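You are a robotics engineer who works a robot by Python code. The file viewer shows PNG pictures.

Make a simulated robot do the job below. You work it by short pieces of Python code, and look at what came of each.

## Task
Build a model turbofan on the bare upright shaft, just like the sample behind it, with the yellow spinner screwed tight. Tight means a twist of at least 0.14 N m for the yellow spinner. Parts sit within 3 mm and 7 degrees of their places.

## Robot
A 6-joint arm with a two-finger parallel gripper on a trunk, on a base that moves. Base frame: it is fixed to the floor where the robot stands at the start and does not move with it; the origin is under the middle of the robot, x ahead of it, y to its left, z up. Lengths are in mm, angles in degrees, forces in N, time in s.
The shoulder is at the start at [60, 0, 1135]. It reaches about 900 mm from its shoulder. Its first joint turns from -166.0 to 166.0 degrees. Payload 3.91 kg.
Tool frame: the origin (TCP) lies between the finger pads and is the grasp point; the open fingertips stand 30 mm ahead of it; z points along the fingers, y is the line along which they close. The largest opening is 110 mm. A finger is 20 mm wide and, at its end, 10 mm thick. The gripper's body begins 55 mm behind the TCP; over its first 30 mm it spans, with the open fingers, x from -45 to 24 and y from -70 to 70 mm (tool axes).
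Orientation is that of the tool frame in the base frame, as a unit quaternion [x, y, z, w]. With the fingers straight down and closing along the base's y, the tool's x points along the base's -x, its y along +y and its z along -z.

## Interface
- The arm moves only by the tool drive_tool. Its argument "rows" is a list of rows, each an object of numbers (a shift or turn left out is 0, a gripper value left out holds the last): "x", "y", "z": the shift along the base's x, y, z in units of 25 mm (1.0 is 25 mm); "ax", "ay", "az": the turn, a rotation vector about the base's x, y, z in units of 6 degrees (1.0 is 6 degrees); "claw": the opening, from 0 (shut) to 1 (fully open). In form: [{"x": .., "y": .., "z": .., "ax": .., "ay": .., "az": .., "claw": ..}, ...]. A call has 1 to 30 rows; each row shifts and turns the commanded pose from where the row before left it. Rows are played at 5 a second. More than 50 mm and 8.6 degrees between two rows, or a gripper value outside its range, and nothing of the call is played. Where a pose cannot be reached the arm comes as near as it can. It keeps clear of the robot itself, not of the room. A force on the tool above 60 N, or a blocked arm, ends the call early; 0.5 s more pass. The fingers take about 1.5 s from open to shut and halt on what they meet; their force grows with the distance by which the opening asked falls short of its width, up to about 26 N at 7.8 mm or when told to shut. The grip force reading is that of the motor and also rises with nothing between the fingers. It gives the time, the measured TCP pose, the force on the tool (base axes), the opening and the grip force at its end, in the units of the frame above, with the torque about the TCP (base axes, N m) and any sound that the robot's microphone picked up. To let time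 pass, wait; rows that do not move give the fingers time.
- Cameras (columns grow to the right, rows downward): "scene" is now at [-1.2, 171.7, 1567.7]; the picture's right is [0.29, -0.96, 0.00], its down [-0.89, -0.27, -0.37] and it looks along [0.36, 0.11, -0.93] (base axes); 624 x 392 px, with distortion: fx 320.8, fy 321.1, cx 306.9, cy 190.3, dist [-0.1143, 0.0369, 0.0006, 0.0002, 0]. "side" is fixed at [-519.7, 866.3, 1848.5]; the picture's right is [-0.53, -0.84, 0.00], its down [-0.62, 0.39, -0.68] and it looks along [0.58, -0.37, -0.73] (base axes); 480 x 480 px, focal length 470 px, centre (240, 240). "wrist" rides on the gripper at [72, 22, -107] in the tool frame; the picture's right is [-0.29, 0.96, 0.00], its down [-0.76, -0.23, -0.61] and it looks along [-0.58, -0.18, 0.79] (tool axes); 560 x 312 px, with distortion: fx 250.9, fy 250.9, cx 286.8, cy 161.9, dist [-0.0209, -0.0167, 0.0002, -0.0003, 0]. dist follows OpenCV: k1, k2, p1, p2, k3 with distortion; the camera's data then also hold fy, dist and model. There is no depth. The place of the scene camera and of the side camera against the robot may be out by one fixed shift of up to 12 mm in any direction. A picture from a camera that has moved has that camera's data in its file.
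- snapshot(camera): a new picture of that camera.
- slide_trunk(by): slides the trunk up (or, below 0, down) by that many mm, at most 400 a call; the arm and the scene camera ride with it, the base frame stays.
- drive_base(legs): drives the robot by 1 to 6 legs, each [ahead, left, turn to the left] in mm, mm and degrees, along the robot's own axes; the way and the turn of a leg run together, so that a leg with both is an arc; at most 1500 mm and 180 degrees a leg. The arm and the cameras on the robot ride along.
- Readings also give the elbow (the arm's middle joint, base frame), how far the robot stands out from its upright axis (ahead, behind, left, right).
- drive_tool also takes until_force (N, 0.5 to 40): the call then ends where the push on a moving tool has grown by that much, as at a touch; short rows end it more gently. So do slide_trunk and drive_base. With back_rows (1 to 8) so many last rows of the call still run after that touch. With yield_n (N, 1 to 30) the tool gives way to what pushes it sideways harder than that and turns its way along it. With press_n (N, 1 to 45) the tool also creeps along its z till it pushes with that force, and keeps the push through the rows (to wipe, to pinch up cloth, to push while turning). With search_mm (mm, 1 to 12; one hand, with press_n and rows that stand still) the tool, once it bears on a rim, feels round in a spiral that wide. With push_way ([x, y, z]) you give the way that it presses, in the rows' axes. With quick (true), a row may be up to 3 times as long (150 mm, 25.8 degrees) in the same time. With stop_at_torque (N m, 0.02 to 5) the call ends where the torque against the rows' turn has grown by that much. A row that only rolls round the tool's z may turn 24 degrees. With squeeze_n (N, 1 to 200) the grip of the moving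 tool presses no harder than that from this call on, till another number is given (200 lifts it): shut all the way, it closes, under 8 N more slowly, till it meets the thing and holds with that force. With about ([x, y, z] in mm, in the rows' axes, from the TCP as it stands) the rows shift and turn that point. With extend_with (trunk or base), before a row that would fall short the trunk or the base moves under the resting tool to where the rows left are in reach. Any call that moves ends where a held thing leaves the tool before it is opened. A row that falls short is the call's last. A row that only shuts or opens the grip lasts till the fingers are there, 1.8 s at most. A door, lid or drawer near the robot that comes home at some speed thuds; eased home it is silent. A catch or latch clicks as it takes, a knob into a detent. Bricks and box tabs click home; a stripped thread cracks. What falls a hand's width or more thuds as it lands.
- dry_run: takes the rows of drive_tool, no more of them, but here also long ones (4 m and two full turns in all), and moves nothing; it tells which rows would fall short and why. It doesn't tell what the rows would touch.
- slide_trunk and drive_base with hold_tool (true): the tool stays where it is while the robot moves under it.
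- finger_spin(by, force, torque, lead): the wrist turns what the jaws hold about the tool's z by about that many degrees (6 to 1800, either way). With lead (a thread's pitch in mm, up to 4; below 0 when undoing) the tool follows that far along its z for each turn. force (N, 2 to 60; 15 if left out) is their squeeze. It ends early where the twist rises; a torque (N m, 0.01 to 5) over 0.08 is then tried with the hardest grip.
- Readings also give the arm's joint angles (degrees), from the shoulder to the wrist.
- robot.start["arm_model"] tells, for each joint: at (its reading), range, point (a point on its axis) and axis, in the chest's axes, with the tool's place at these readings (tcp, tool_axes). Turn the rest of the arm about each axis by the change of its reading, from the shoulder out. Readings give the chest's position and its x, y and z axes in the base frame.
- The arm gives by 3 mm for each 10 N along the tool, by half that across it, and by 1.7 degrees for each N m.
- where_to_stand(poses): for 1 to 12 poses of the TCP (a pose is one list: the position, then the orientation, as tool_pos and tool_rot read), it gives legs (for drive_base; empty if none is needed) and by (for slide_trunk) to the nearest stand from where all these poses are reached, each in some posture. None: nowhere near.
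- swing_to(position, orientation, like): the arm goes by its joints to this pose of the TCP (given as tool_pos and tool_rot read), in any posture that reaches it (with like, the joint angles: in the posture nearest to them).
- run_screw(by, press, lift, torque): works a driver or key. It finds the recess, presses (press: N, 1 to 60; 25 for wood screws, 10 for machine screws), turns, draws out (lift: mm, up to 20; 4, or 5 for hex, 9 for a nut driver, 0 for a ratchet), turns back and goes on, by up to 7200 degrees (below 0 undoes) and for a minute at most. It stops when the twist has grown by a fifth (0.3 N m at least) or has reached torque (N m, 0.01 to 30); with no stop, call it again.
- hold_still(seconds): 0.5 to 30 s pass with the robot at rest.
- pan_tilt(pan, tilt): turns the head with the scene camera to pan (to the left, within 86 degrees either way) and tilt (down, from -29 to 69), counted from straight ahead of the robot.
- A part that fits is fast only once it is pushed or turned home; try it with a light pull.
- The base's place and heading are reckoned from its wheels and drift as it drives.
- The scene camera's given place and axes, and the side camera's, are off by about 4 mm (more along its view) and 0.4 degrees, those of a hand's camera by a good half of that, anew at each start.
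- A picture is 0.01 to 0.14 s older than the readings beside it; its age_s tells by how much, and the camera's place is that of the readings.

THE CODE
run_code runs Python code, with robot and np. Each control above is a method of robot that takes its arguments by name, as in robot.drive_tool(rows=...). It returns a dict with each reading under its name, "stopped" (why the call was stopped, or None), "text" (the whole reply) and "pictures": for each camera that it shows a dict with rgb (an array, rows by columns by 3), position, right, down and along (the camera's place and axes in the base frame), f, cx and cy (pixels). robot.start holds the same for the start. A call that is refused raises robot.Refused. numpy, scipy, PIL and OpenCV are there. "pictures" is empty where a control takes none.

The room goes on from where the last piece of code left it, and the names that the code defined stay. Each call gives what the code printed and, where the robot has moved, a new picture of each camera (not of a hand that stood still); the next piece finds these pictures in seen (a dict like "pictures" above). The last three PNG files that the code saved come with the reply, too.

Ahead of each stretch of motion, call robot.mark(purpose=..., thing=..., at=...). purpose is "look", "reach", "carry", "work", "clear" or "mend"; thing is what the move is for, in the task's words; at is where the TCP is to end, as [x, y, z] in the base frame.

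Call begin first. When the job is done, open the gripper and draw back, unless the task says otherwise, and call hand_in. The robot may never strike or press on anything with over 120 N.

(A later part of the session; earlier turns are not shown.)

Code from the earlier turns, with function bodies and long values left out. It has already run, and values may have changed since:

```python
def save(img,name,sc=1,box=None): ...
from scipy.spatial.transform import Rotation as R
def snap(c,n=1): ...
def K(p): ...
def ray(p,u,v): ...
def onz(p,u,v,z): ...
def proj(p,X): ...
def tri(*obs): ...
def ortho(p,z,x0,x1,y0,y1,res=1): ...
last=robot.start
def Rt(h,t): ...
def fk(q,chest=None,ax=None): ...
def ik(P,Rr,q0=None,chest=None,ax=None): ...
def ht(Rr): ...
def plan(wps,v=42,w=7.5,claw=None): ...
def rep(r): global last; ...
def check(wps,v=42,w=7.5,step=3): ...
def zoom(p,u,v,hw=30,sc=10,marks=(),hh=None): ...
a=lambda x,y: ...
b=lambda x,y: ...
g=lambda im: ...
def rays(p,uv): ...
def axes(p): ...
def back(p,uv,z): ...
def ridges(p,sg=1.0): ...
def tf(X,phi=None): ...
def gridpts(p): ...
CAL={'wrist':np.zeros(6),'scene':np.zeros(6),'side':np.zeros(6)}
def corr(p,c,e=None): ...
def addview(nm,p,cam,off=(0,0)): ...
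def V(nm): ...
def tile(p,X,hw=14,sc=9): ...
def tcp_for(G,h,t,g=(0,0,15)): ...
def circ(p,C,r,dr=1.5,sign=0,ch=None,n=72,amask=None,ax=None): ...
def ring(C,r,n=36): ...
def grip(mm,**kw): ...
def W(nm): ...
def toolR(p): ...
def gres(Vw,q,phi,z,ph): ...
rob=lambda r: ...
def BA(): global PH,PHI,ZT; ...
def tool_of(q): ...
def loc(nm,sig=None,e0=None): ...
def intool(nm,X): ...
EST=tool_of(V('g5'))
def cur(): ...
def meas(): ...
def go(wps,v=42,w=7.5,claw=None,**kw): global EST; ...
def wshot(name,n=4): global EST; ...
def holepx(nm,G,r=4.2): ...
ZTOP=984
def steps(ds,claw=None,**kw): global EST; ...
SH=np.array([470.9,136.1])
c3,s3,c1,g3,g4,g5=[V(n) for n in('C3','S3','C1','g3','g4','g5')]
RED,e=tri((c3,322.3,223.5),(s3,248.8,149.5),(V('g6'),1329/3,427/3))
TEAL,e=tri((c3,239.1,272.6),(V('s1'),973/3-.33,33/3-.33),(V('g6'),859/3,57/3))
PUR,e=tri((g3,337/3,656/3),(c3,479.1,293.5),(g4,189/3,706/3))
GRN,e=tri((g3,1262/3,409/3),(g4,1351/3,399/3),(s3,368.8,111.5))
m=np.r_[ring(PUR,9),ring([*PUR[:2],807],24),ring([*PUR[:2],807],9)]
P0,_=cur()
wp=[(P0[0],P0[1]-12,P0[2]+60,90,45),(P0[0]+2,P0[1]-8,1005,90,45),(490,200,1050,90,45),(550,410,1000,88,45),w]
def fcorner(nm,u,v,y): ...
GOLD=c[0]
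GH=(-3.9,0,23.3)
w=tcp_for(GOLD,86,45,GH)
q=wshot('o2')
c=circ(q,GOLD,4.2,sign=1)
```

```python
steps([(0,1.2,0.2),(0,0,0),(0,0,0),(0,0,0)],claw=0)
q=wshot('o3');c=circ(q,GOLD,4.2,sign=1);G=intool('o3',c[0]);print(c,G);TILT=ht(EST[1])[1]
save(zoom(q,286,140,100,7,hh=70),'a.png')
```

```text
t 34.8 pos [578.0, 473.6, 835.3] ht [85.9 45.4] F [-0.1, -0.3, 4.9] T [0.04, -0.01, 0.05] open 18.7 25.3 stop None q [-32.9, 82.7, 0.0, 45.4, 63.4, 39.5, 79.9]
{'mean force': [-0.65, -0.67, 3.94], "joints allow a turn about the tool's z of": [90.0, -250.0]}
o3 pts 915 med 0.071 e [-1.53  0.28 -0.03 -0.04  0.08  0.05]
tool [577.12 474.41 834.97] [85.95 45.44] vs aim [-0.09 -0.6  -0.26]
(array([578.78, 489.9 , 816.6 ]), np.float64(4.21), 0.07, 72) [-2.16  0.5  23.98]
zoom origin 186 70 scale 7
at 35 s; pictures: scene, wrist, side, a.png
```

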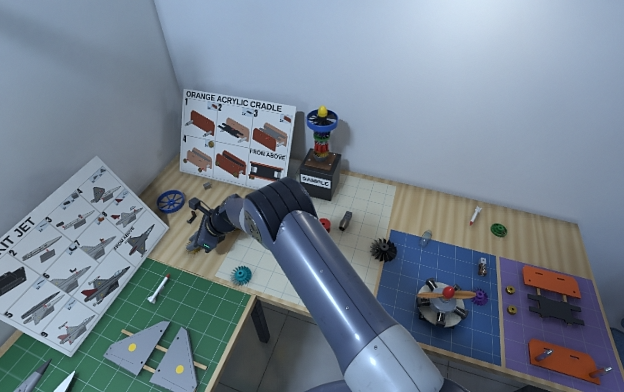

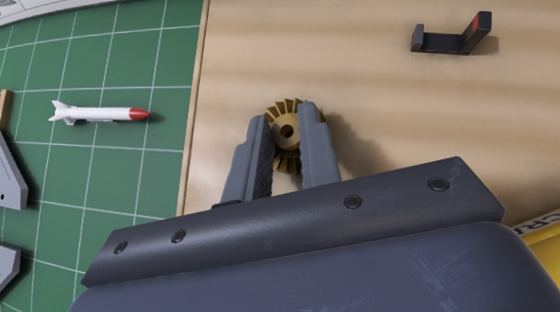

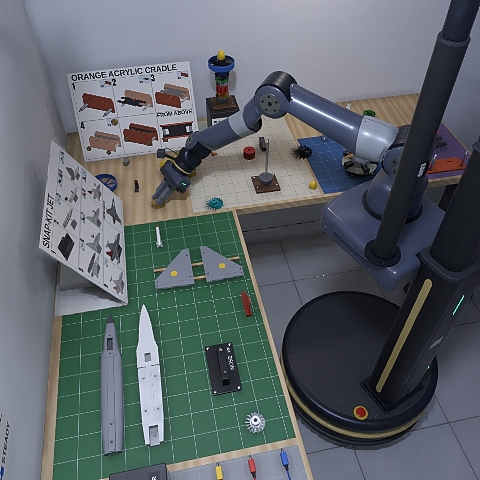

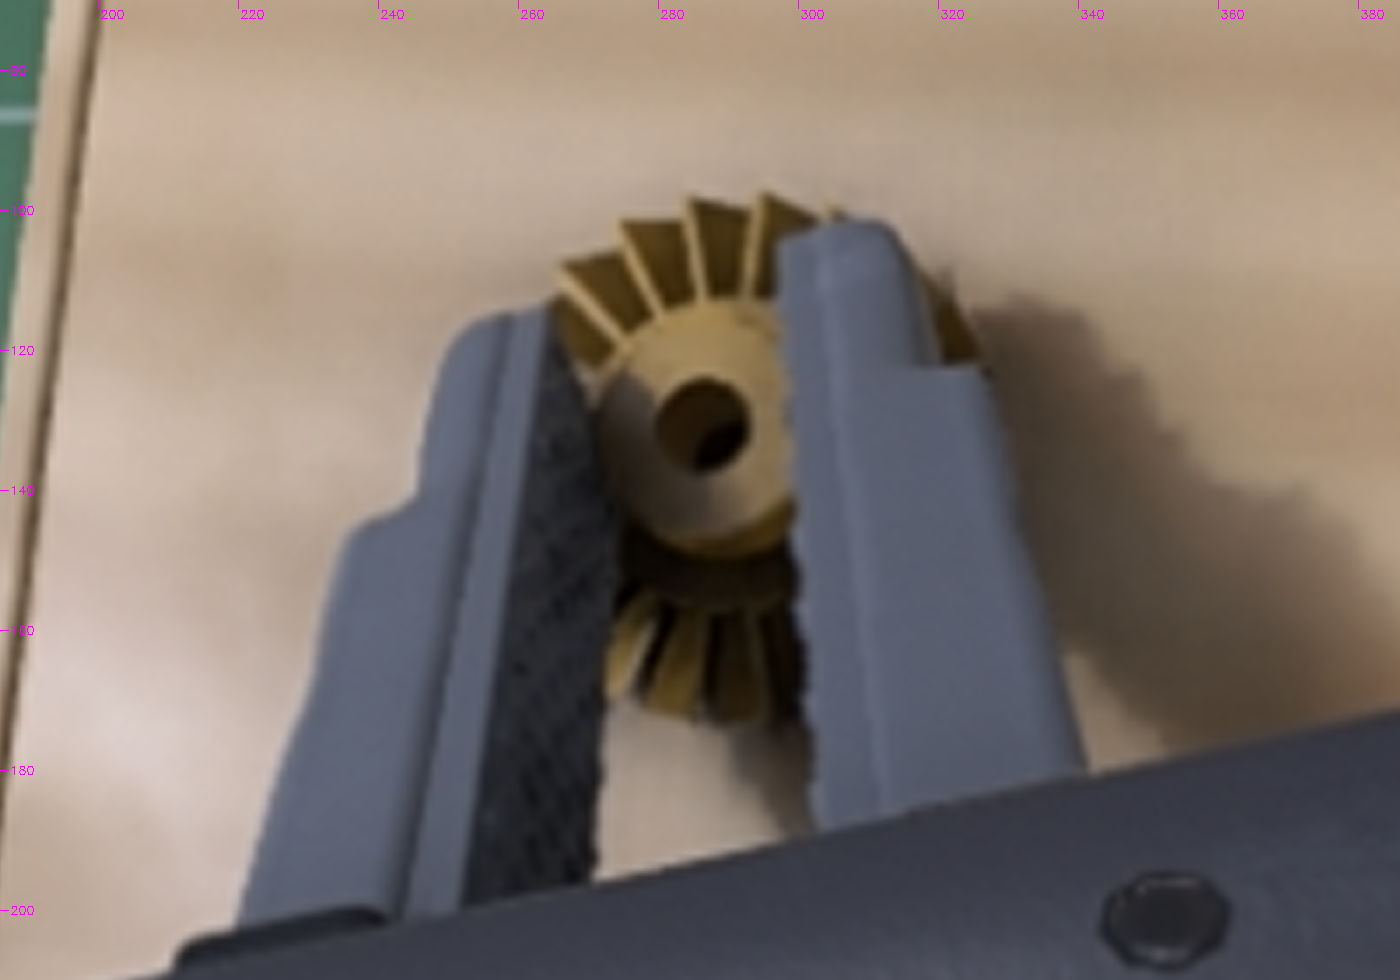

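```python
H=17;STACK=835.3
w=tcp_for([*SH,ZTOP+H+6],90,TILT,G)
robot.mark(purpose='carry',thing='gold turbine disc',at=tcp_for([*SH,STACK+H],90,TILT,G)[:3])
P0,_=cur()
go([(P0[0]-3,P0[1]-5,P0[2]+50,86,TILT),(535,340,1020,88,TILT),(w[0]+8,w[1]+35,w[2]+12,90,TILT),w])
q=wshot('o4');X=holepx('o4',G)
def borezoom(q,X,H):
    u,v=proj(q,X)[0]
    save(np.hstack([g(zoom(q,u+3,v+3,20,14,marks=proj(q,np.r_[ring(X,4.2),ring(X-[0,0,H],4.2),ring([*SH,ZTOP],2.1,12)]))),tile(corr(snap('scene',4),CAL['scene']),X-[0,0,H],20,14),tile(corr(snap('side',4),CAL['side']),X-[0,0,H],20,14)]),'b.png')
borezoom(q,X,H)
```

```text
t 38.6 pos [470.0, 124.9, 1023.8] ht [90.1 45.1] F [0.0, 0.9, -0.2] T [0.0, 0.04, 0.0] open 18.7 25.8 stop None q [3.0, 38.7, 0.0, 98.6, 54.5, 60.3, 50.9]
{"joints allow a turn about the tool's z of": [120.0, -220.0]}
OFF [ 470.4         120.53071386 1025.36581959]
o4 pts 2449 med 0.084 e [ 0.81 -0.4   0.6  -0.02 -0.01  0.03]
tool [ 470.32  124.31 1024.63] [90.08 45.06] vs aim [ 0.32 -0.59  0.83]
bore (array([ 470.94,  140.15, 1006.17]), np.float64(3.84), 0.1, 52) in tool [-1.88  0.59 24.25]
zoom origin 269 113 scale 14
zoom origin 290 217 scale 14
zoom origin 246 118 scale 14
at 39 s; pictures: scene, wrist, side, b.png
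```

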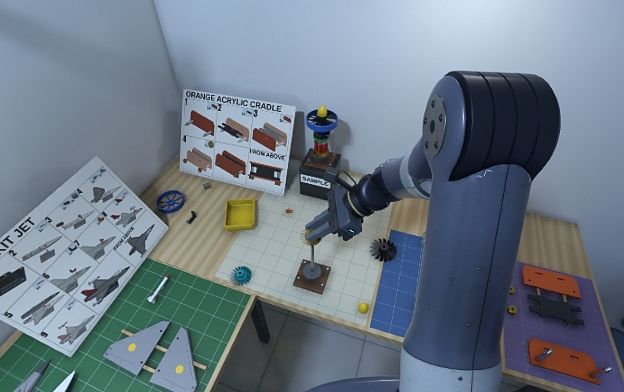

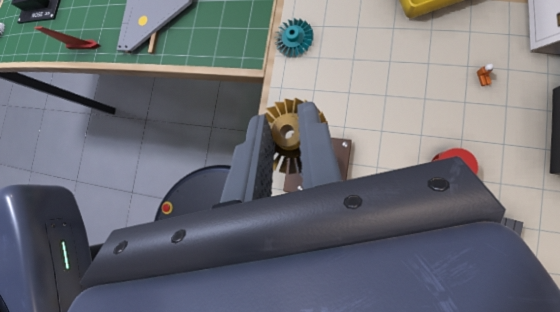

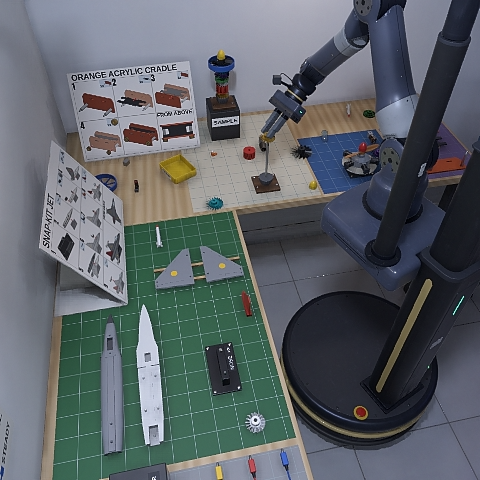

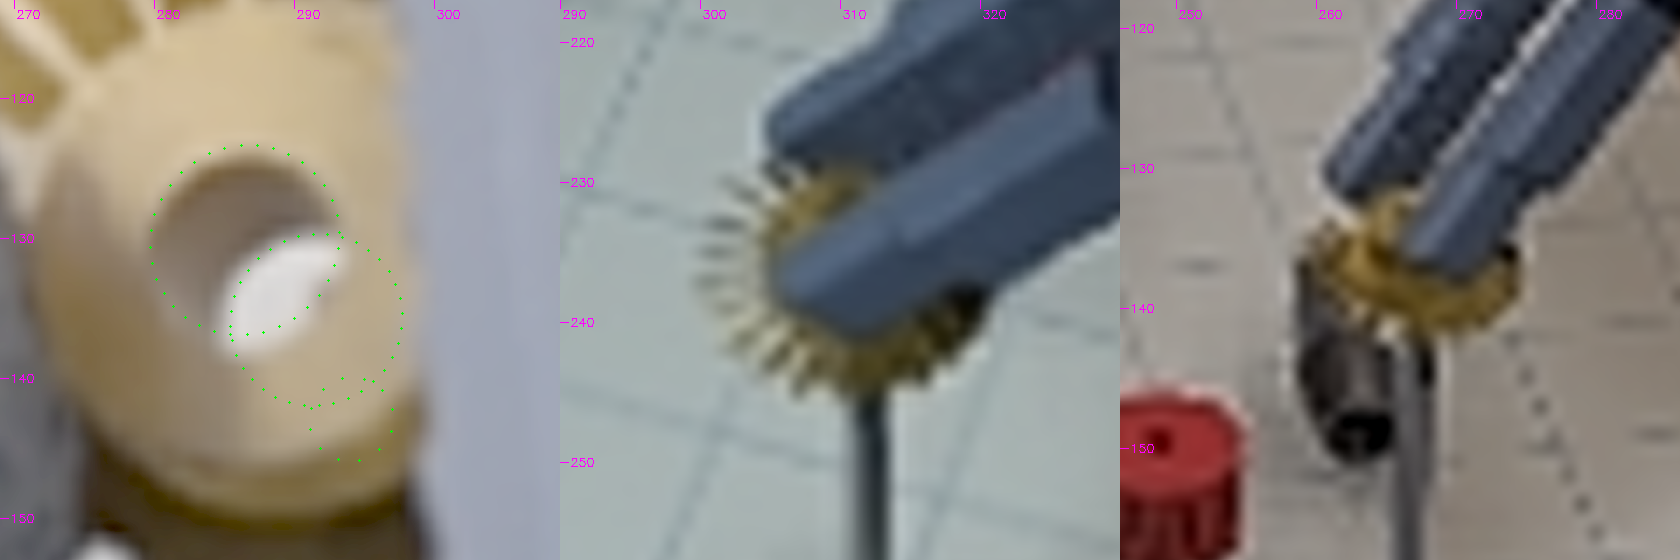

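```python
CMD=[EST[0].copy(),EST[1]]
def track(rows,r):
    global CMD
    P,Rr=CMD;Ps=[P]
    for row in rows:
        P=P+25*np.array([row.get(k,0) for k in 'xyz']);Ps.append(P);Rr=R.from_rotvec(np.radians(6*np.array([row.get(k,0) for k in('ax','ay','az')])))*Rr
    if r['stopped']:
        Ps=np.array(Ps);D=np.concatenate([np.linspace(Ps[i],Ps[i+1],50) for i in range(len(Ps)-1)]);P=D[np.argmin(np.linalg.norm(D-meas()[0],axis=1))]
        if (Rr*meas()[1].inv()).magnitude()>.02: Rr=meas()[1]
    CMD=[P,Rr]
def drive(rows,**kw):
    global EST
    r=rep(robot.drive_tool(rows=rows,**kw));track(rows,r);EST=(CMD[0].copy(),CMD[1]);return r
def cur(): return CMD[0].copy(),CMD[1]
def go(wps,v=42,w=7.5,claw=None,**kw):
    rows,Q=plan(wps,v,w,claw)
    for i in range(0,len(rows),30):
        r=drive(rows[i:i+30],**kw)
        if r['stopped']: break
    return r
def steps(ds,claw=None,**kw):
    return drive([dict(x=float(d[0])/25,y=float(d[1])/25,z=float(d[2])/25,**({} if claw is None else {'claw':claw/110})) for d in ds],**kw)
def rep(r):
    global last
    last={**last,**r}
    print('t',r['clock'],'pos',r['tool_pos'],'ht',np.round(ht(R.from_quat(r['tool_rot'])),1),'F',r.get('mean force',r['ft_force']),'T',r['torque'],'open',r['opening'],r['grasp_force'],'stop',r['stopped'],'q',r['joint angles'])
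    ex={k:v for k,v in r.items() if k not in robot.start and not k.startswith(('joints allow','stopped','mean f'))}
    if ex: print(ex)
    return r
X=onz(q,286.7,131.0,X[2]);print(X)
d=SH-X[:2]
r=steps([(d[0],d[1],-.5),(0,0,-2),(0,0,-2.5),(0,0,-3),(0,0,-3)]+[(0,0,-4)]*5,until_force=4)
q=wshot('o5');X=EST[0]+EST[1].apply(G);print(X);borezoom(q,X,H)
```

```text
[ 470.99702201  139.55719585 1006.17      ]
t 40.7 pos [471.4, 118.4, 1010.3] ht [90.  45.3] F [-0.7, 2.6, -0.5] T [0.03, 0.0, 0.02] open 18.7 26.0 stop stopped in row 8: the force on the tool changed by as much as was asked; the commanded pose now lies on the row's line, as far along as the tool got q [3.8, 40.8, 0.0, 98.6, 55.2, 59.6, 48.5]
o5 pts 2472 med 0.075 e [ 0.2  -0.36  0.29  0.02 -0.04  0.07]
tool [ 470.86  118.61 1010.15] [90.06 45.12] vs aim [ 0.64 -2.25 -0.14]
[471.39956563 134.07528009 991.69833145]
zoom origin 269 114 scale 14
zoom origin 293 220 scale 14
zoom origin 248 121 scale 14
at 41 s; pictures: scene, wrist, side, b.png
```

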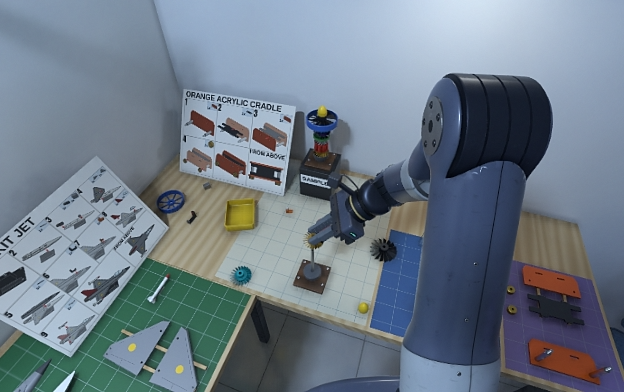

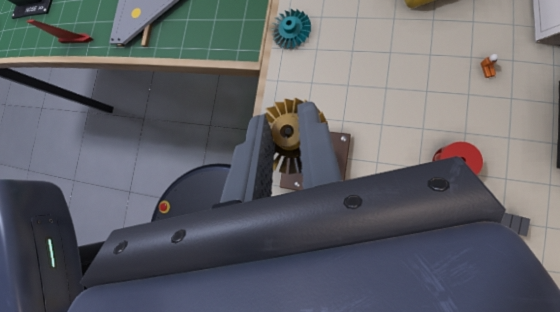

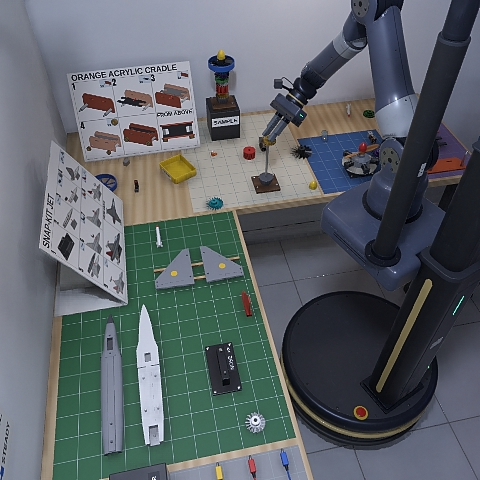

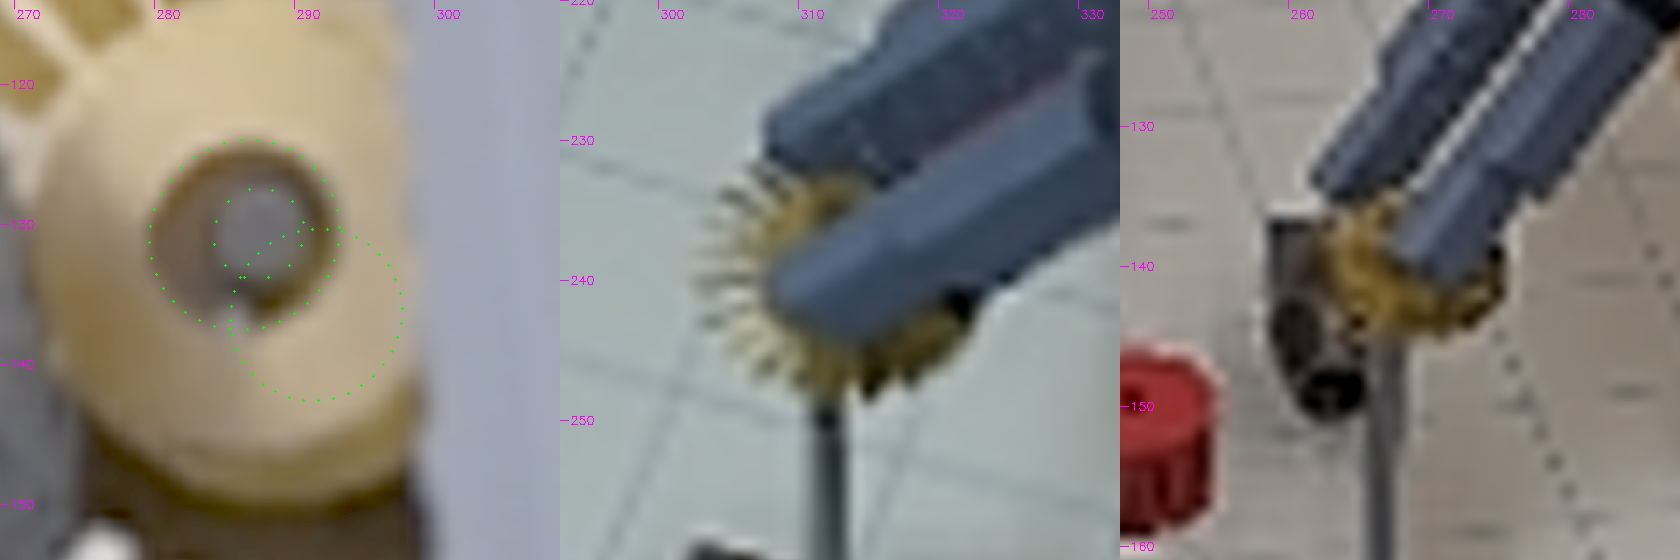

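```python
CMD[0][:2]=[471.2,118.0]
r=steps([(-.6,2.5,0),(0,0,-1),(0,0,-2),(0,0,-3)]+[(0,0,-4)]*4,until_force=6)
q=wshot('o6');X=EST[0]+EST[1].apply(G);print(X)
def seat(G,ztop,fast=True):
    z=(CMD[0]+CMD[1].apply(G))[2];D=z-ztop-8
    if D>0:
        n=int(np.ceil(D/16));pr=np.r_[.5,np.ones(n-1),.5];r=steps([(0,0,-D*k/pr.sum()) for k in pr])
        if r['stopped'] or np.linalg.norm(r['ft_force'])>6: return r
    return steps([(0,0,-3)]*2+[(0,0,-1.5)]*4,until_force=4)
if not r['stopped']:
    seat(G,STACK+H);q=wshot('o7');X=EST[0]+EST[1].apply(G);print(X)
save(q['rgb'],'a.png',2)
```

```text
t 42.7 pos [470.6, 120.5, 988.3] ht [90.1 45.2] F [0.3, -1.3, -0.9] T [-0.04, 0.03, -0.02] open 18.7 26.3 stop None q [3.5, 43.9, 0.0, 98.8, 56.9, 57.5, 45.6]
o6 pts 2352 med 0.075 e [ 0.88  0.51  0.3  -0.02 -0.08 -0.07]
tool [470.67 120.71 987.12] [90.04 45.05] vs aim [ 0.07  0.21 -1.16]
[471.21824237 136.15889192 968.65142625]
t 44.8 pos [471.7, 121.0, 881.9] ht [90.1 45.2] F [0.0, -0.6, 0.2] T [-0.02, 0.04, -0.03] open 18.7 26.6 stop None q [3.5, 59.7, 0.0, 95.9, 65.0, 51.3, 31.7]
t 46.3 pos [470.4, 120.8, 871.5] ht [90.1 45.2] F [0.2, -0.3, 0.5] T [-0.03, 0.01, 0.02] open 18.7 26.2 stop stopped in row 5: the force on the tool changed by as much as was asked; the commanded pose now lies on the row's line, as far along as the tool got q [3.4, 61.1, 0.0, 95.4, 65.8, 50.8, 30.6]
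o7 pts 1440 med 0.067 e [-0.8  -0.22 -0.46  0.1  -0.    0.1 ]
tool [470.64 120.99 871.16] [90.05 45.01] vs aim [ 0.04  0.49 -0.36]
[471.18493681 136.42410333 852.67621358]
at 46 s; pictures: scene, wrist, side, a.png
```

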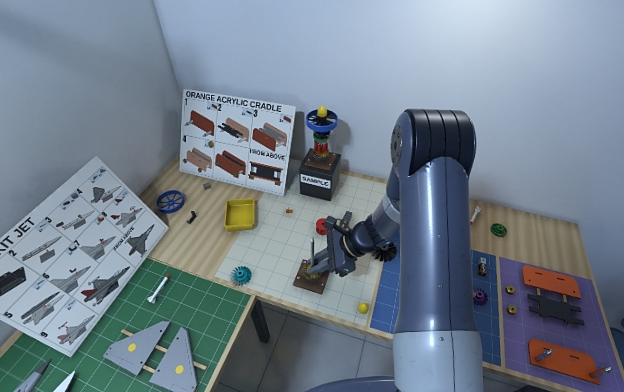

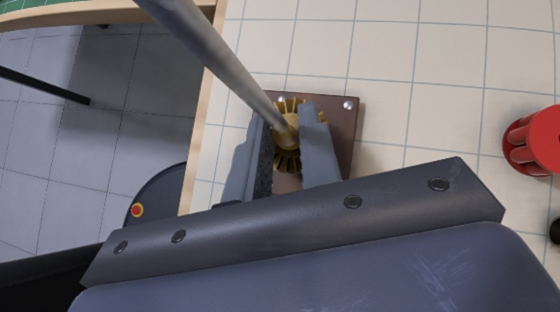

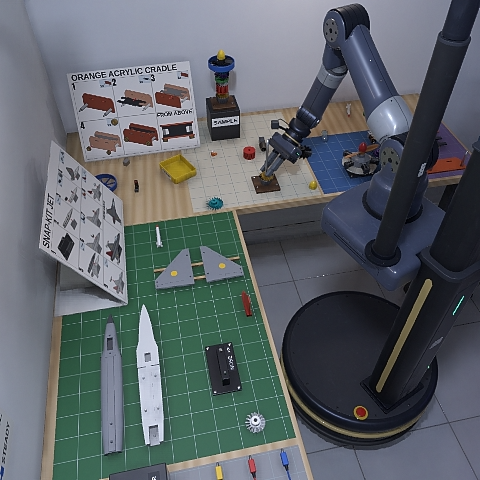

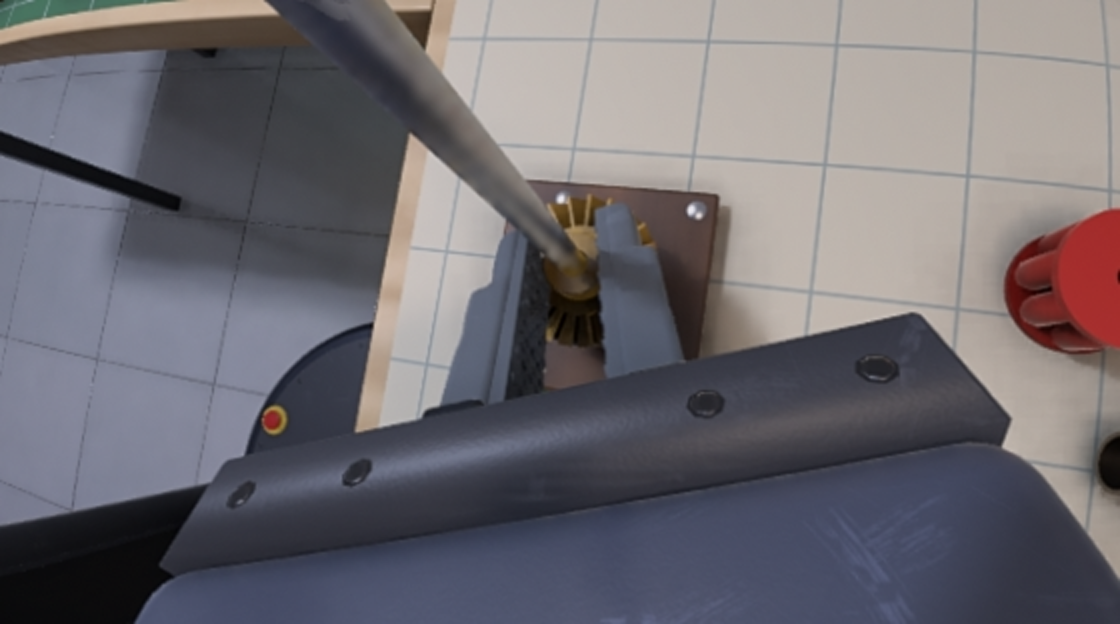

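```python
STACK=852.6
print('nozzle',tri((c3,341.3,228.7),(s3,263.2,148.6)),tri((c3,348,213),(s3,261,138)))
robot.mark(purpose='clear',thing='gold turbine disc',at=[float(x) for x in CMD[0]])
grip(30)
w=tcp_for(RED+[0,0,-7.5],90,45,(0,0,17))
robot.mark(purpose='reach',thing='red combustor drum',at=w[:3])
P0,_=cur()
go([(P0[0]+1,P0[1]-32,P0[2]+22,90,45),(550,75,900,90,45),(w[0],w[1],w[2]+42,90,45)],v=35,claw=62)
q=wshot('r1');c=circ(q,RED,4.2,dr=2.5,sign=1);print(c,circ(q,RED,21,dr=2.5))
save(zoom(q,280,156,280,3,hh=156,marks=proj(q,ring(RED,21))),'a.png')
```

```text
nozzle (array([623.7,  39.4, 814.3]), [1.4, 1.4]) (array([680.6,  11.9, 817.7]), [0.1, 0.1])
t 46.9 pos [471.9, 121.0, 871.4] ht [90.1 45. ] F [0.27, -0.78, 0.78] T [-0.01, -0.02, -0.03] open 29.6 0.2 stop None q [3.4, 61.2, 0.0, 95.1, 65.6, 50.9, 30.8]
t 49.0 pos [636.0, 84.7, 872.3] ht [90.1 45. ] F [0.5, -0.7, 0.1] T [-0.02, 0.01, 0.0] open 61.8 0.0 stop None q [6.0, 74.6, 0.0, 56.1, 50.3, 66.1, 55.3]
r1 pts 1960 med 0.078 e [-0.42  1.09  0.21 -0.03  0.06  0.07]
tool [635.27  85.03 872.15] [90.12 44.95] vs aim [ 0.97  0.45 -1.57]
(array([634.33,  96.36, 827.2 ]), np.float64(4.13), 0.01, 72) (array([634.43,  96.3 , 827.2 ]), np.float64(21.99), 0.1, 72)
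zoom origin 0 0 scale 3
at 49 s; pictures: scene, wrist, side, a.png
```

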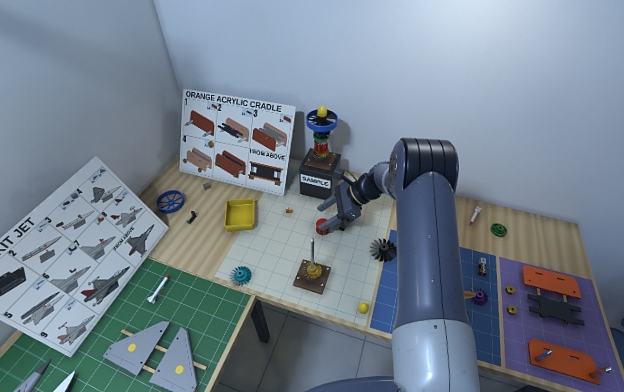

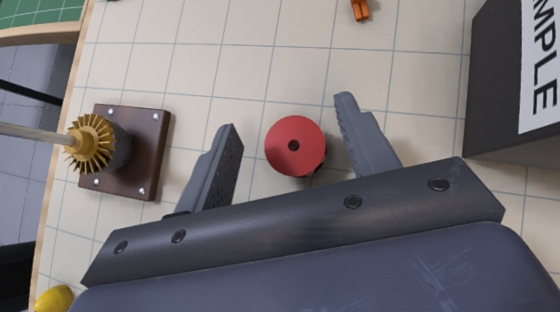

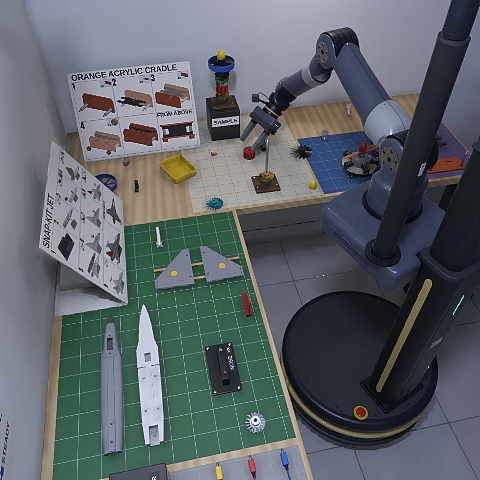

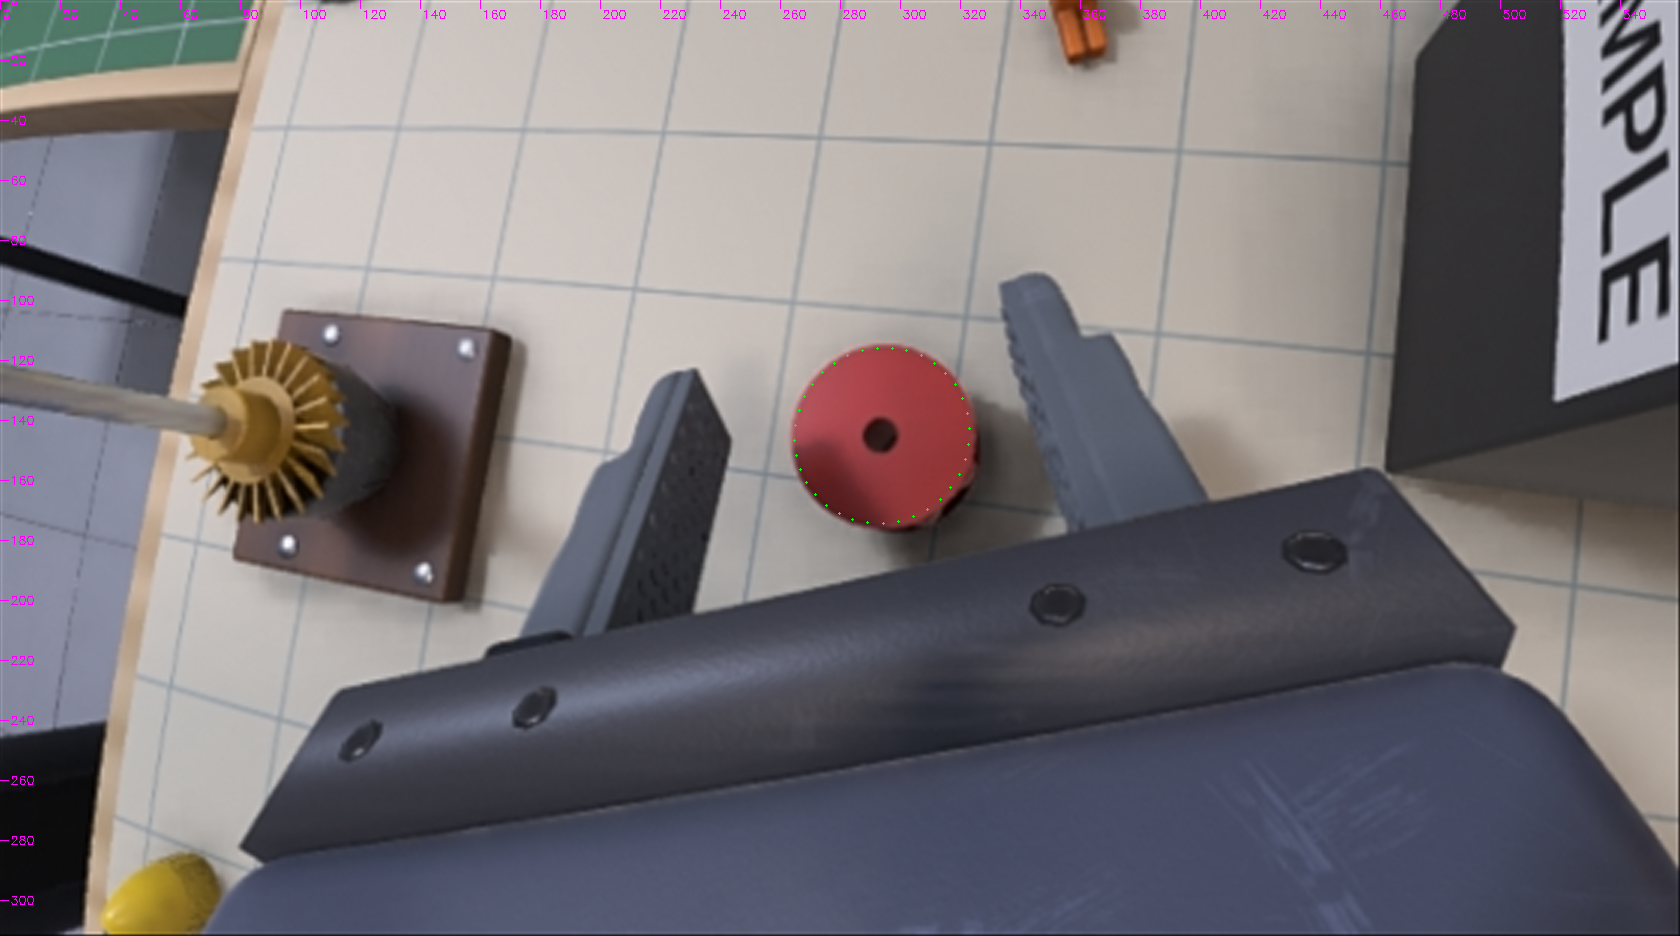

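```python
RED=c[0]
w=tcp_for(RED+[-.6,0,-4],90,45,(0,0,17))
go([w],v=22)
q=wshot('r2');c=circ(q,RED,22,dr=2.5);t=intool('r2',c[0]);print(c,t)
if abs(t[1])<3 and c[3]>50:
    grip(0)
    q=wshot('r3');c=circ(q,RED,4.2,dr=2.5,sign=1);c=circ(q,c[0],4.2,sign=1);G=intool('r3',c[0]);print(c,G);TILT=ht(EST[1])[1]
save(zoom(q,286,140,100,7,hh=70),'a.png')
```

```text
t 50.1 pos [634.6, 84.1, 835.6] ht [90.  45.1] F [-0.1, -0.4, 0.2] T [0.0, 0.01, -0.02] open 61.8 0.0 stop None q [6.1, 79.2, 0.0, 53.8, 51.2, 64.6, 53.3]
r2 pts 2157 med 0.066 e [ 0.1  -0.06 -0.04 -0.    0.09  0.01]
tool [634.5   84.65 835.22] [90.06 45.01] vs aim [ 0.77  0.31 -0.  ]
(array([634.47,  96.11, 827.2 ]), np.float64(22.06), 0.12, 70) [ 2.43 -0.02 13.77]
t 51.3 pos [634.7, 84.4, 835.9] ht [90. 45.] F [0.06, 0.01, -0.19] T [0.0, -0.05, 0.0] open 43.0 26.2 stop None q [6.0, 79.2, 0.0, 53.7, 51.0, 64.7, 53.7]
r3 pts 2170 med 0.066 e [-0.08  0.06 -0.64 -0.07  0.07  0.08]
tool [634.65  84.9  835.46] [90.03 44.93] vs aim [0.16 0.25 0.24]
(array([635.06,  96.2 , 827.2 ]), np.float64(4.27), 0.0, 72) [ 2.17  0.44 13.83]
zoom origin 186 70 scale 7
at 51 s; pictures: scene, wrist, side, a.png
```

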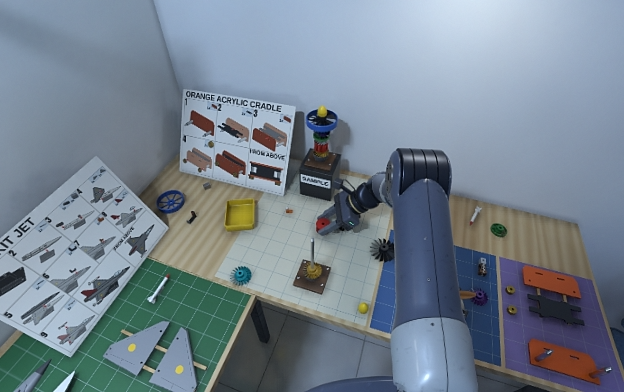

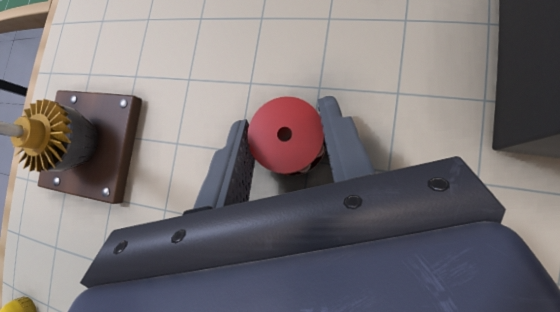

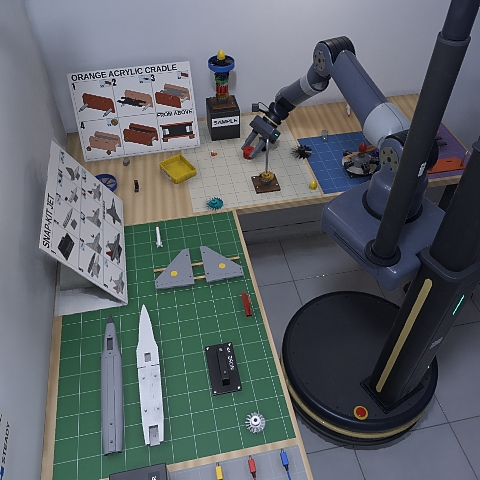

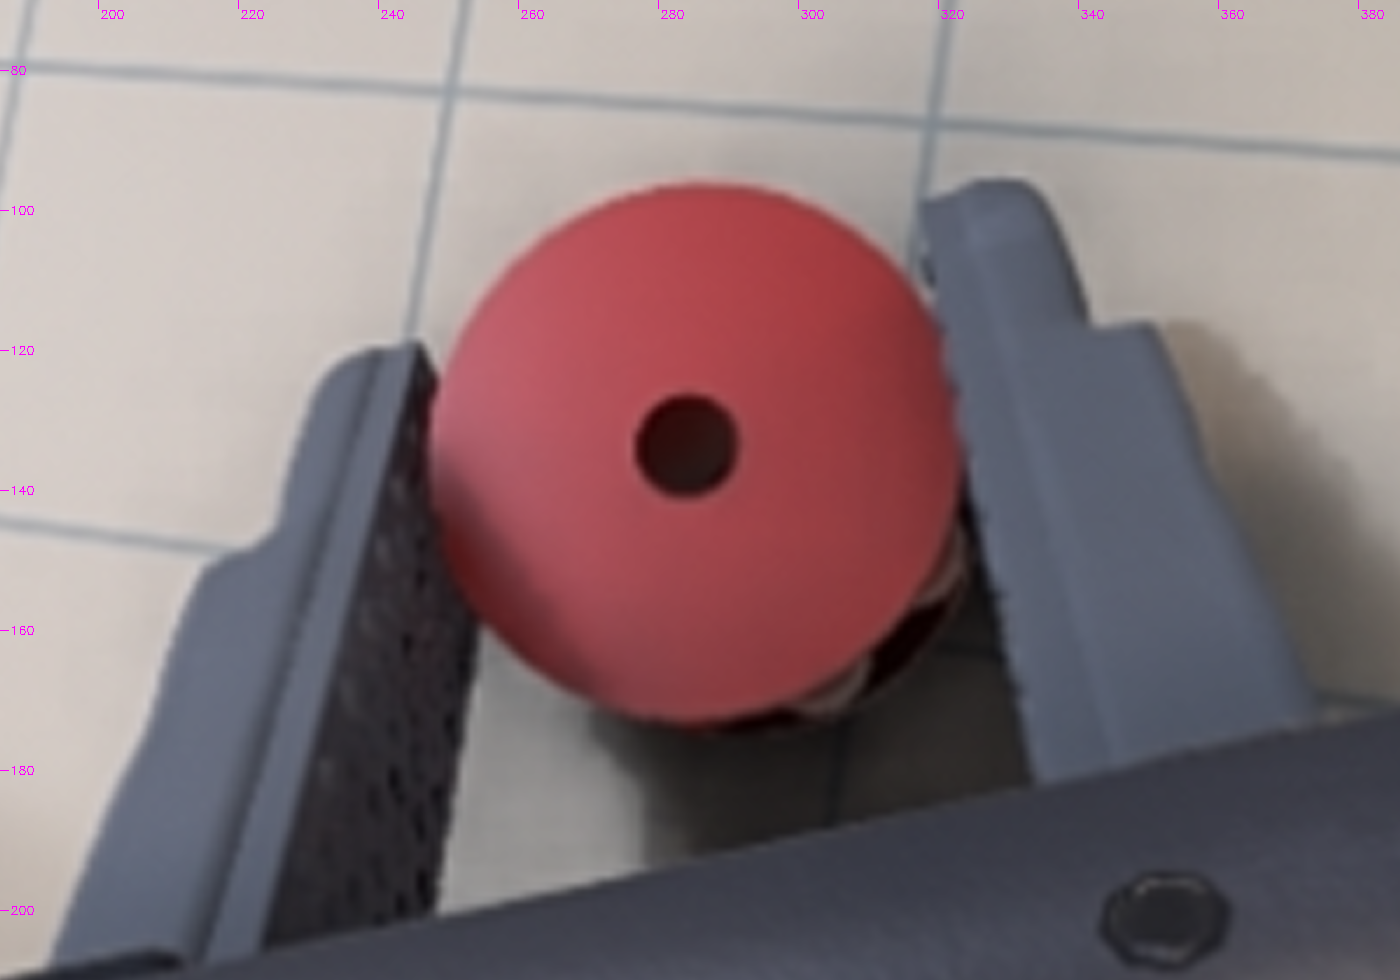

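```python
H=28;OFF=np.array([.3,.3])
w=tcp_for([*(SH-OFF),ZTOP+H+5],90,TILT,G)
robot.mark(purpose='carry',thing='red combustor drum',at=tcp_for([*SH,STACK+H],90,TILT,G)[:3])
P0,_=cur()
def arrive(wps,drop=(4,3,1.5),**kw):
    wps=list(wps);w=list(wps[-1]);w[2]+=sum(drop);wps[-1]=w
    rows,Q=plan(wps,**kw);rows+=[{'z':-d/25} for d in drop]
    for i in range(0,len(rows),30):
        r=drive(rows[i:i+30])
        if r['stopped']: break
    return r
arrive([(P0[0]-6,P0[1]+2,P0[2]+60,90,TILT),(560,105,1022,90,TILT),w])
q=wshot('r4');X=EST[0]+EST[1].apply(G);print(X,circ(q,X,22));borezoom(q,X,H)
```

```text
t 54.2 pos [471.4, 125.5, 1024.1] ht [90. 45.] F [0.7, -0.3, 0.1] T [0.02, -0.02, 0.01] open 43.0 26.6 stop None q [2.9, 38.8, 0.0, 98.4, 54.3, 60.4, 51.4]
r4 pts 2458 med 0.084 e [ 0.48 -0.63 -0.2   0.13  0.02  0.09]
tool [ 470.68  124.99 1024.79] [90.05 44.92] vs aim [ 0.52  0.49 -0.47]
[ 471.09279981  136.29383858 1016.52793683] (array([ 471.05,  136.28, 1016.53]), np.float64(21.97), 0.15, 67)
zoom origin 267 117 scale 14
zoom origin 292 217 scale 14
zoom origin 247 118 scale 14
at 54 s; pictures: scene, wrist, side, b.png
```

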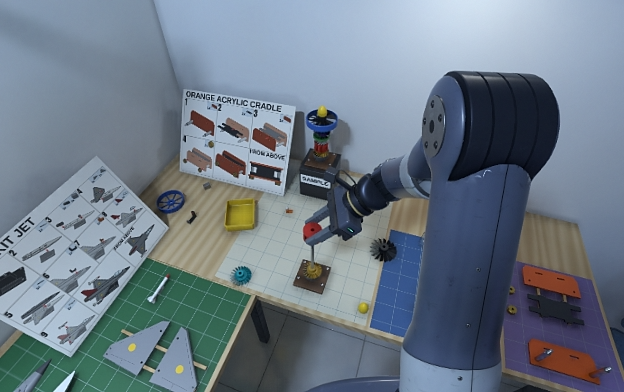

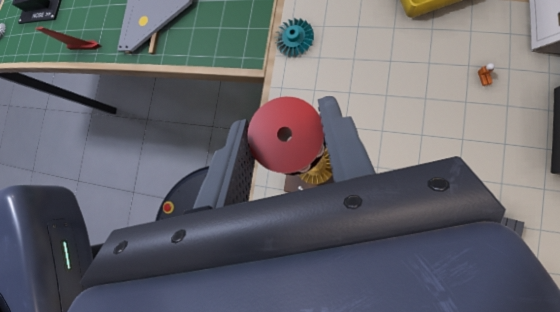

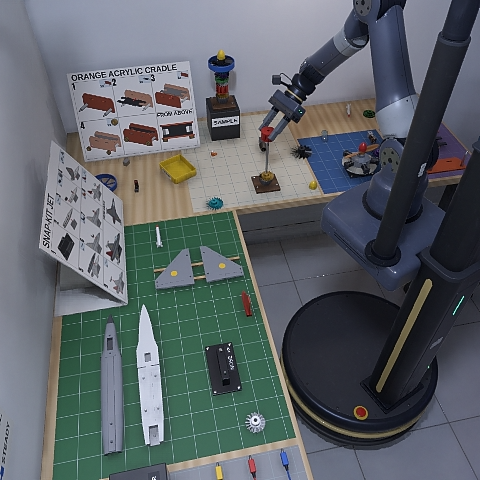

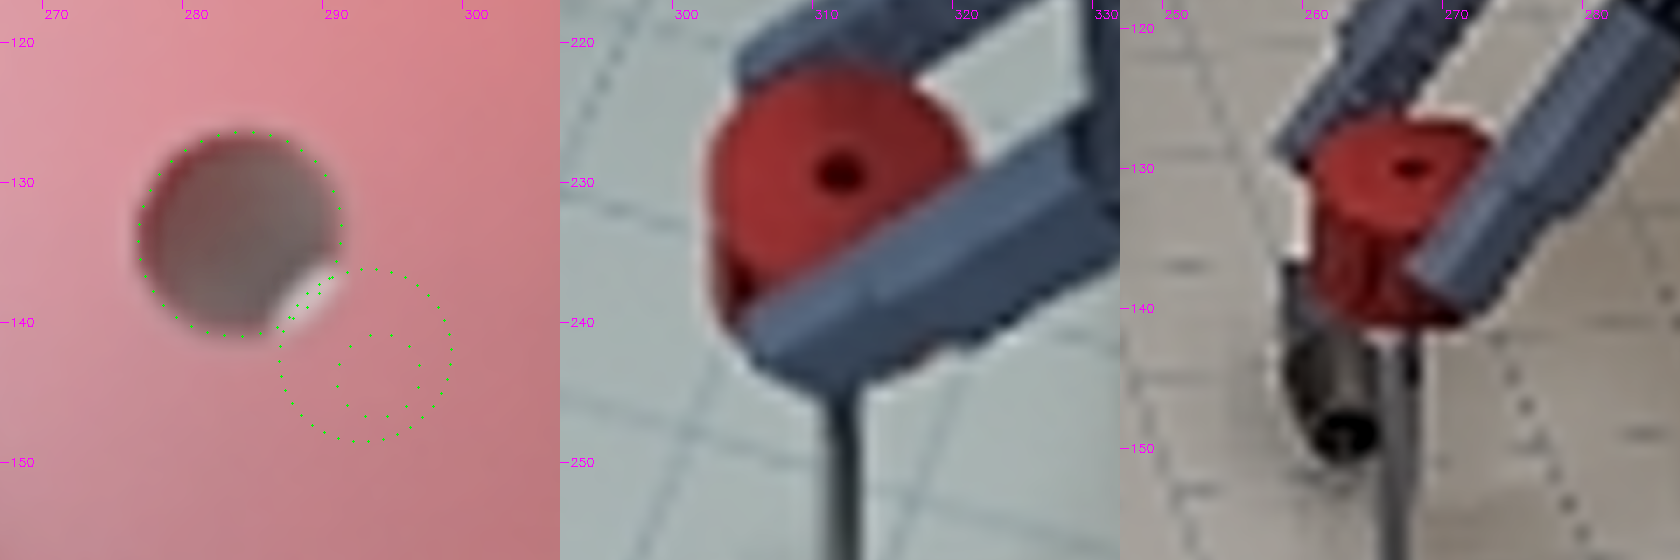

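```python
r=steps([(0,0,-3)]*2+[(0,0,-4.5)]*7,until_force=5)
if not r['stopped']: seat(G,STACK+H)
q=wshot('r5');X=EST[0]+EST[1].apply(G);print(X)
save(q['rgb'],'a.png',2)
save(np.hstack([tile(c1,[-185,610,810],15,14),tile(s3,[-185,610,810],15,14)]),'b.png')
```

```text
t 56.4 pos [470.5, 125.0, 986.6] ht [89.9 45. ] F [0.8, 0.1, 0.0] T [0.03, -0.01, 0.01] open 43.0 26.3 stop None q [3.0, 43.9, 0.0, 98.7, 57.0, 57.3, 46.1]
t 58.1 pos [471.5, 124.8, 898.2] ht [90.1 45. ] F [-1.8, -0.6, 1.1] T [0.03, 0.03, 0.03] open 43.0 26.2 stop None q [2.9, 57.2, 0.0, 96.5, 63.8, 51.9, 34.5]
t 59.8 pos [469.6, 124.1, 888.6] ht [90.  44.8] F [0.8, -1.6, -0.1] T [-0.03, -0.01, 0.02] open 43.0 25.8 stop stopped in row 6: the force on the tool changed by as much as was asked; the commanded pose now lies on the row's line, as far along as the tool got q [2.8, 58.4, 0.0, 96.3, 64.6, 51.4, 33.2]
r5 pts 1420 med 0.059 e [-0.16  0.34 -0.77  0.09 -0.   -0.02]
tool [470.5  125.15 888.4 ] [90.02 44.91] vs aim [ 0.34  0.65 -0.2 ]
[470.91774079 136.44653572 880.13244153]
zoom origin 91 321 scale 14
zoom origin 242 401 scale 14
at 60 s; pictures: scene, wrist, side, a.png, b.png
```

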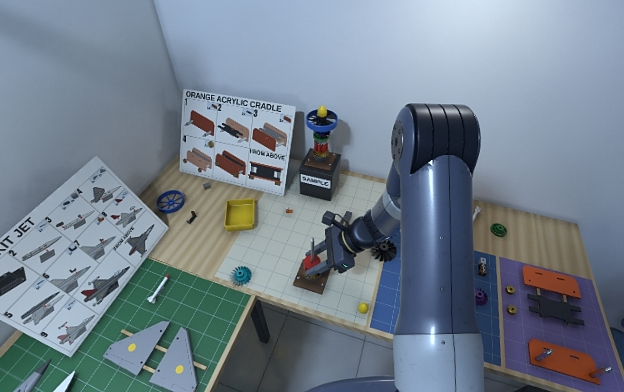

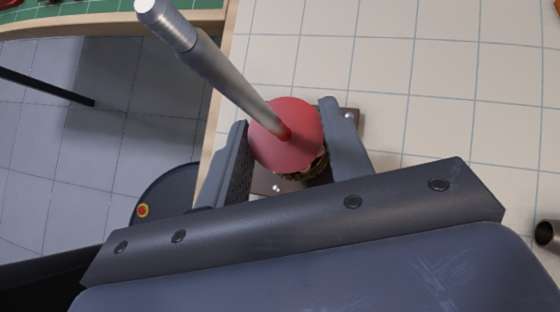

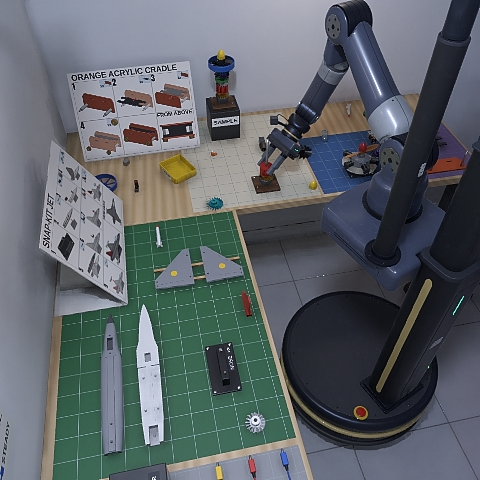

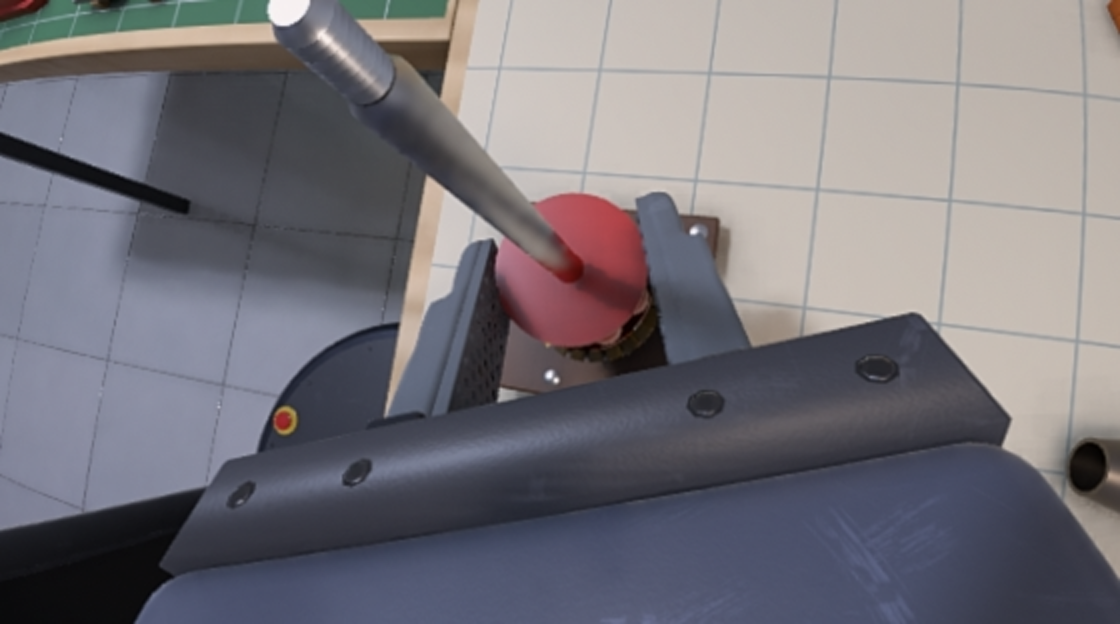

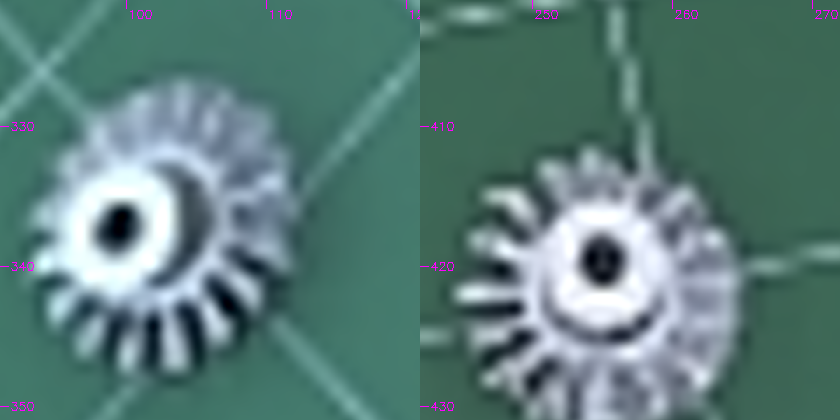

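```python
STACK=880.3
SIL,e=tri((c1,99.5,337.0),(s3,255.1,419.6));print(SIL,e)
save(np.hstack([g(zoom(c1,134,274,35,10)),g(zoom(s3,223,368,35,10))]),'a.png')
def hubG(t,dz=8.7,ahead=.3):
    # hub-top centre in tool axes: dz above the finger's lowest corner
    return np.array([-10,0.5,30.])+Rt(0,t).inv().apply([ahead,0,dz])
P0,_=cur()
w=tcp_for(SIL,165,35,hubG(35))
wp=[(P0[0],P0[1]-10,P0[2]+50,90,45),(P0[0]-8,P0[1]-5,1015,91,44),(400,260,1050,106,41),(180,500,1020,135,37),(-90,600,960,160,35),(w[0],w[1],w[2]+50,165,35)]
check(wp,step=2)
rows,Q=plan(wp+[w]);print(len(rows));print(robot.dry_run(rows=rows[:30])['text'])
```

```text
[-191.2  619.3  816.2] [0.5, 0.5]
zoom origin 99 239 scale 10
zoom origin 188 333 scale 10
27 rows
[470. 120. 904.  90.  45.] [ 3.4 56.1  0.  97.4 63.4 52.1 34.4] 0.0
[468. 116. 978.  90.  45.] [ 3.9 45.   0.  99.4 57.  56.7 43.9] 0.0
[ 446.  154. 1035.   95.   43.] [ -2.2  35.4   0.  101.1  52.3  59.3  53. ] 0.0
[ 416.  229. 1048.  103.   42.] [-14.2  33.1   0.  100.8  51.5  57.8  58.2] 0.0
[ 375.  300. 1049.  110.   40.] [-26.2  33.2   0.   99.8  51.3  55.4  62.1] 0.0
[ 326.  366. 1044.  118.   39.] [-37.9  34.7   0.   97.8  51.4  52.6  65.9] 0.0
[ 272.  427. 1035.  124.   38.] [-48.9  37.4   0.   94.4  51.1  50.2  69.8] 0.0
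[ 210.  480. 1025.  132.   37.] [-59.3  41.    0.   89.8  50.1  48.8  73.5] 0.0
[ 140.  521. 1014.  139.   37.] [-68.9  44.6   0.   85.   48.7  48.2  76.7] 0.0
[  66.  553. 1001.  147.   36.] [-78.   48.7   0.   79.5  47.1  48.2  79.8] 0.0
[-10. 579. 985. 154.  35.] [-86.4  53.7   0.   72.6  45.3  48.6  83.1] 0.0
[-86. 599. 961. 160.  35.] [-93.9  60.    0.   64.4  43.8  48.9  86.4] 0.0
[-153.  612.  916.  164.   35.] [-100.    68.5    0.    55.7   43.8   47.9   88.4] 0.0
[-182.  616.  888.  165.   35.] [-102.6   73.3    0.    50.9   43.8   47.1   89.4] 0.0
every row is in reach
28
every row is in reach
at 60 s; pictures: scene, wrist, side, a.png
```

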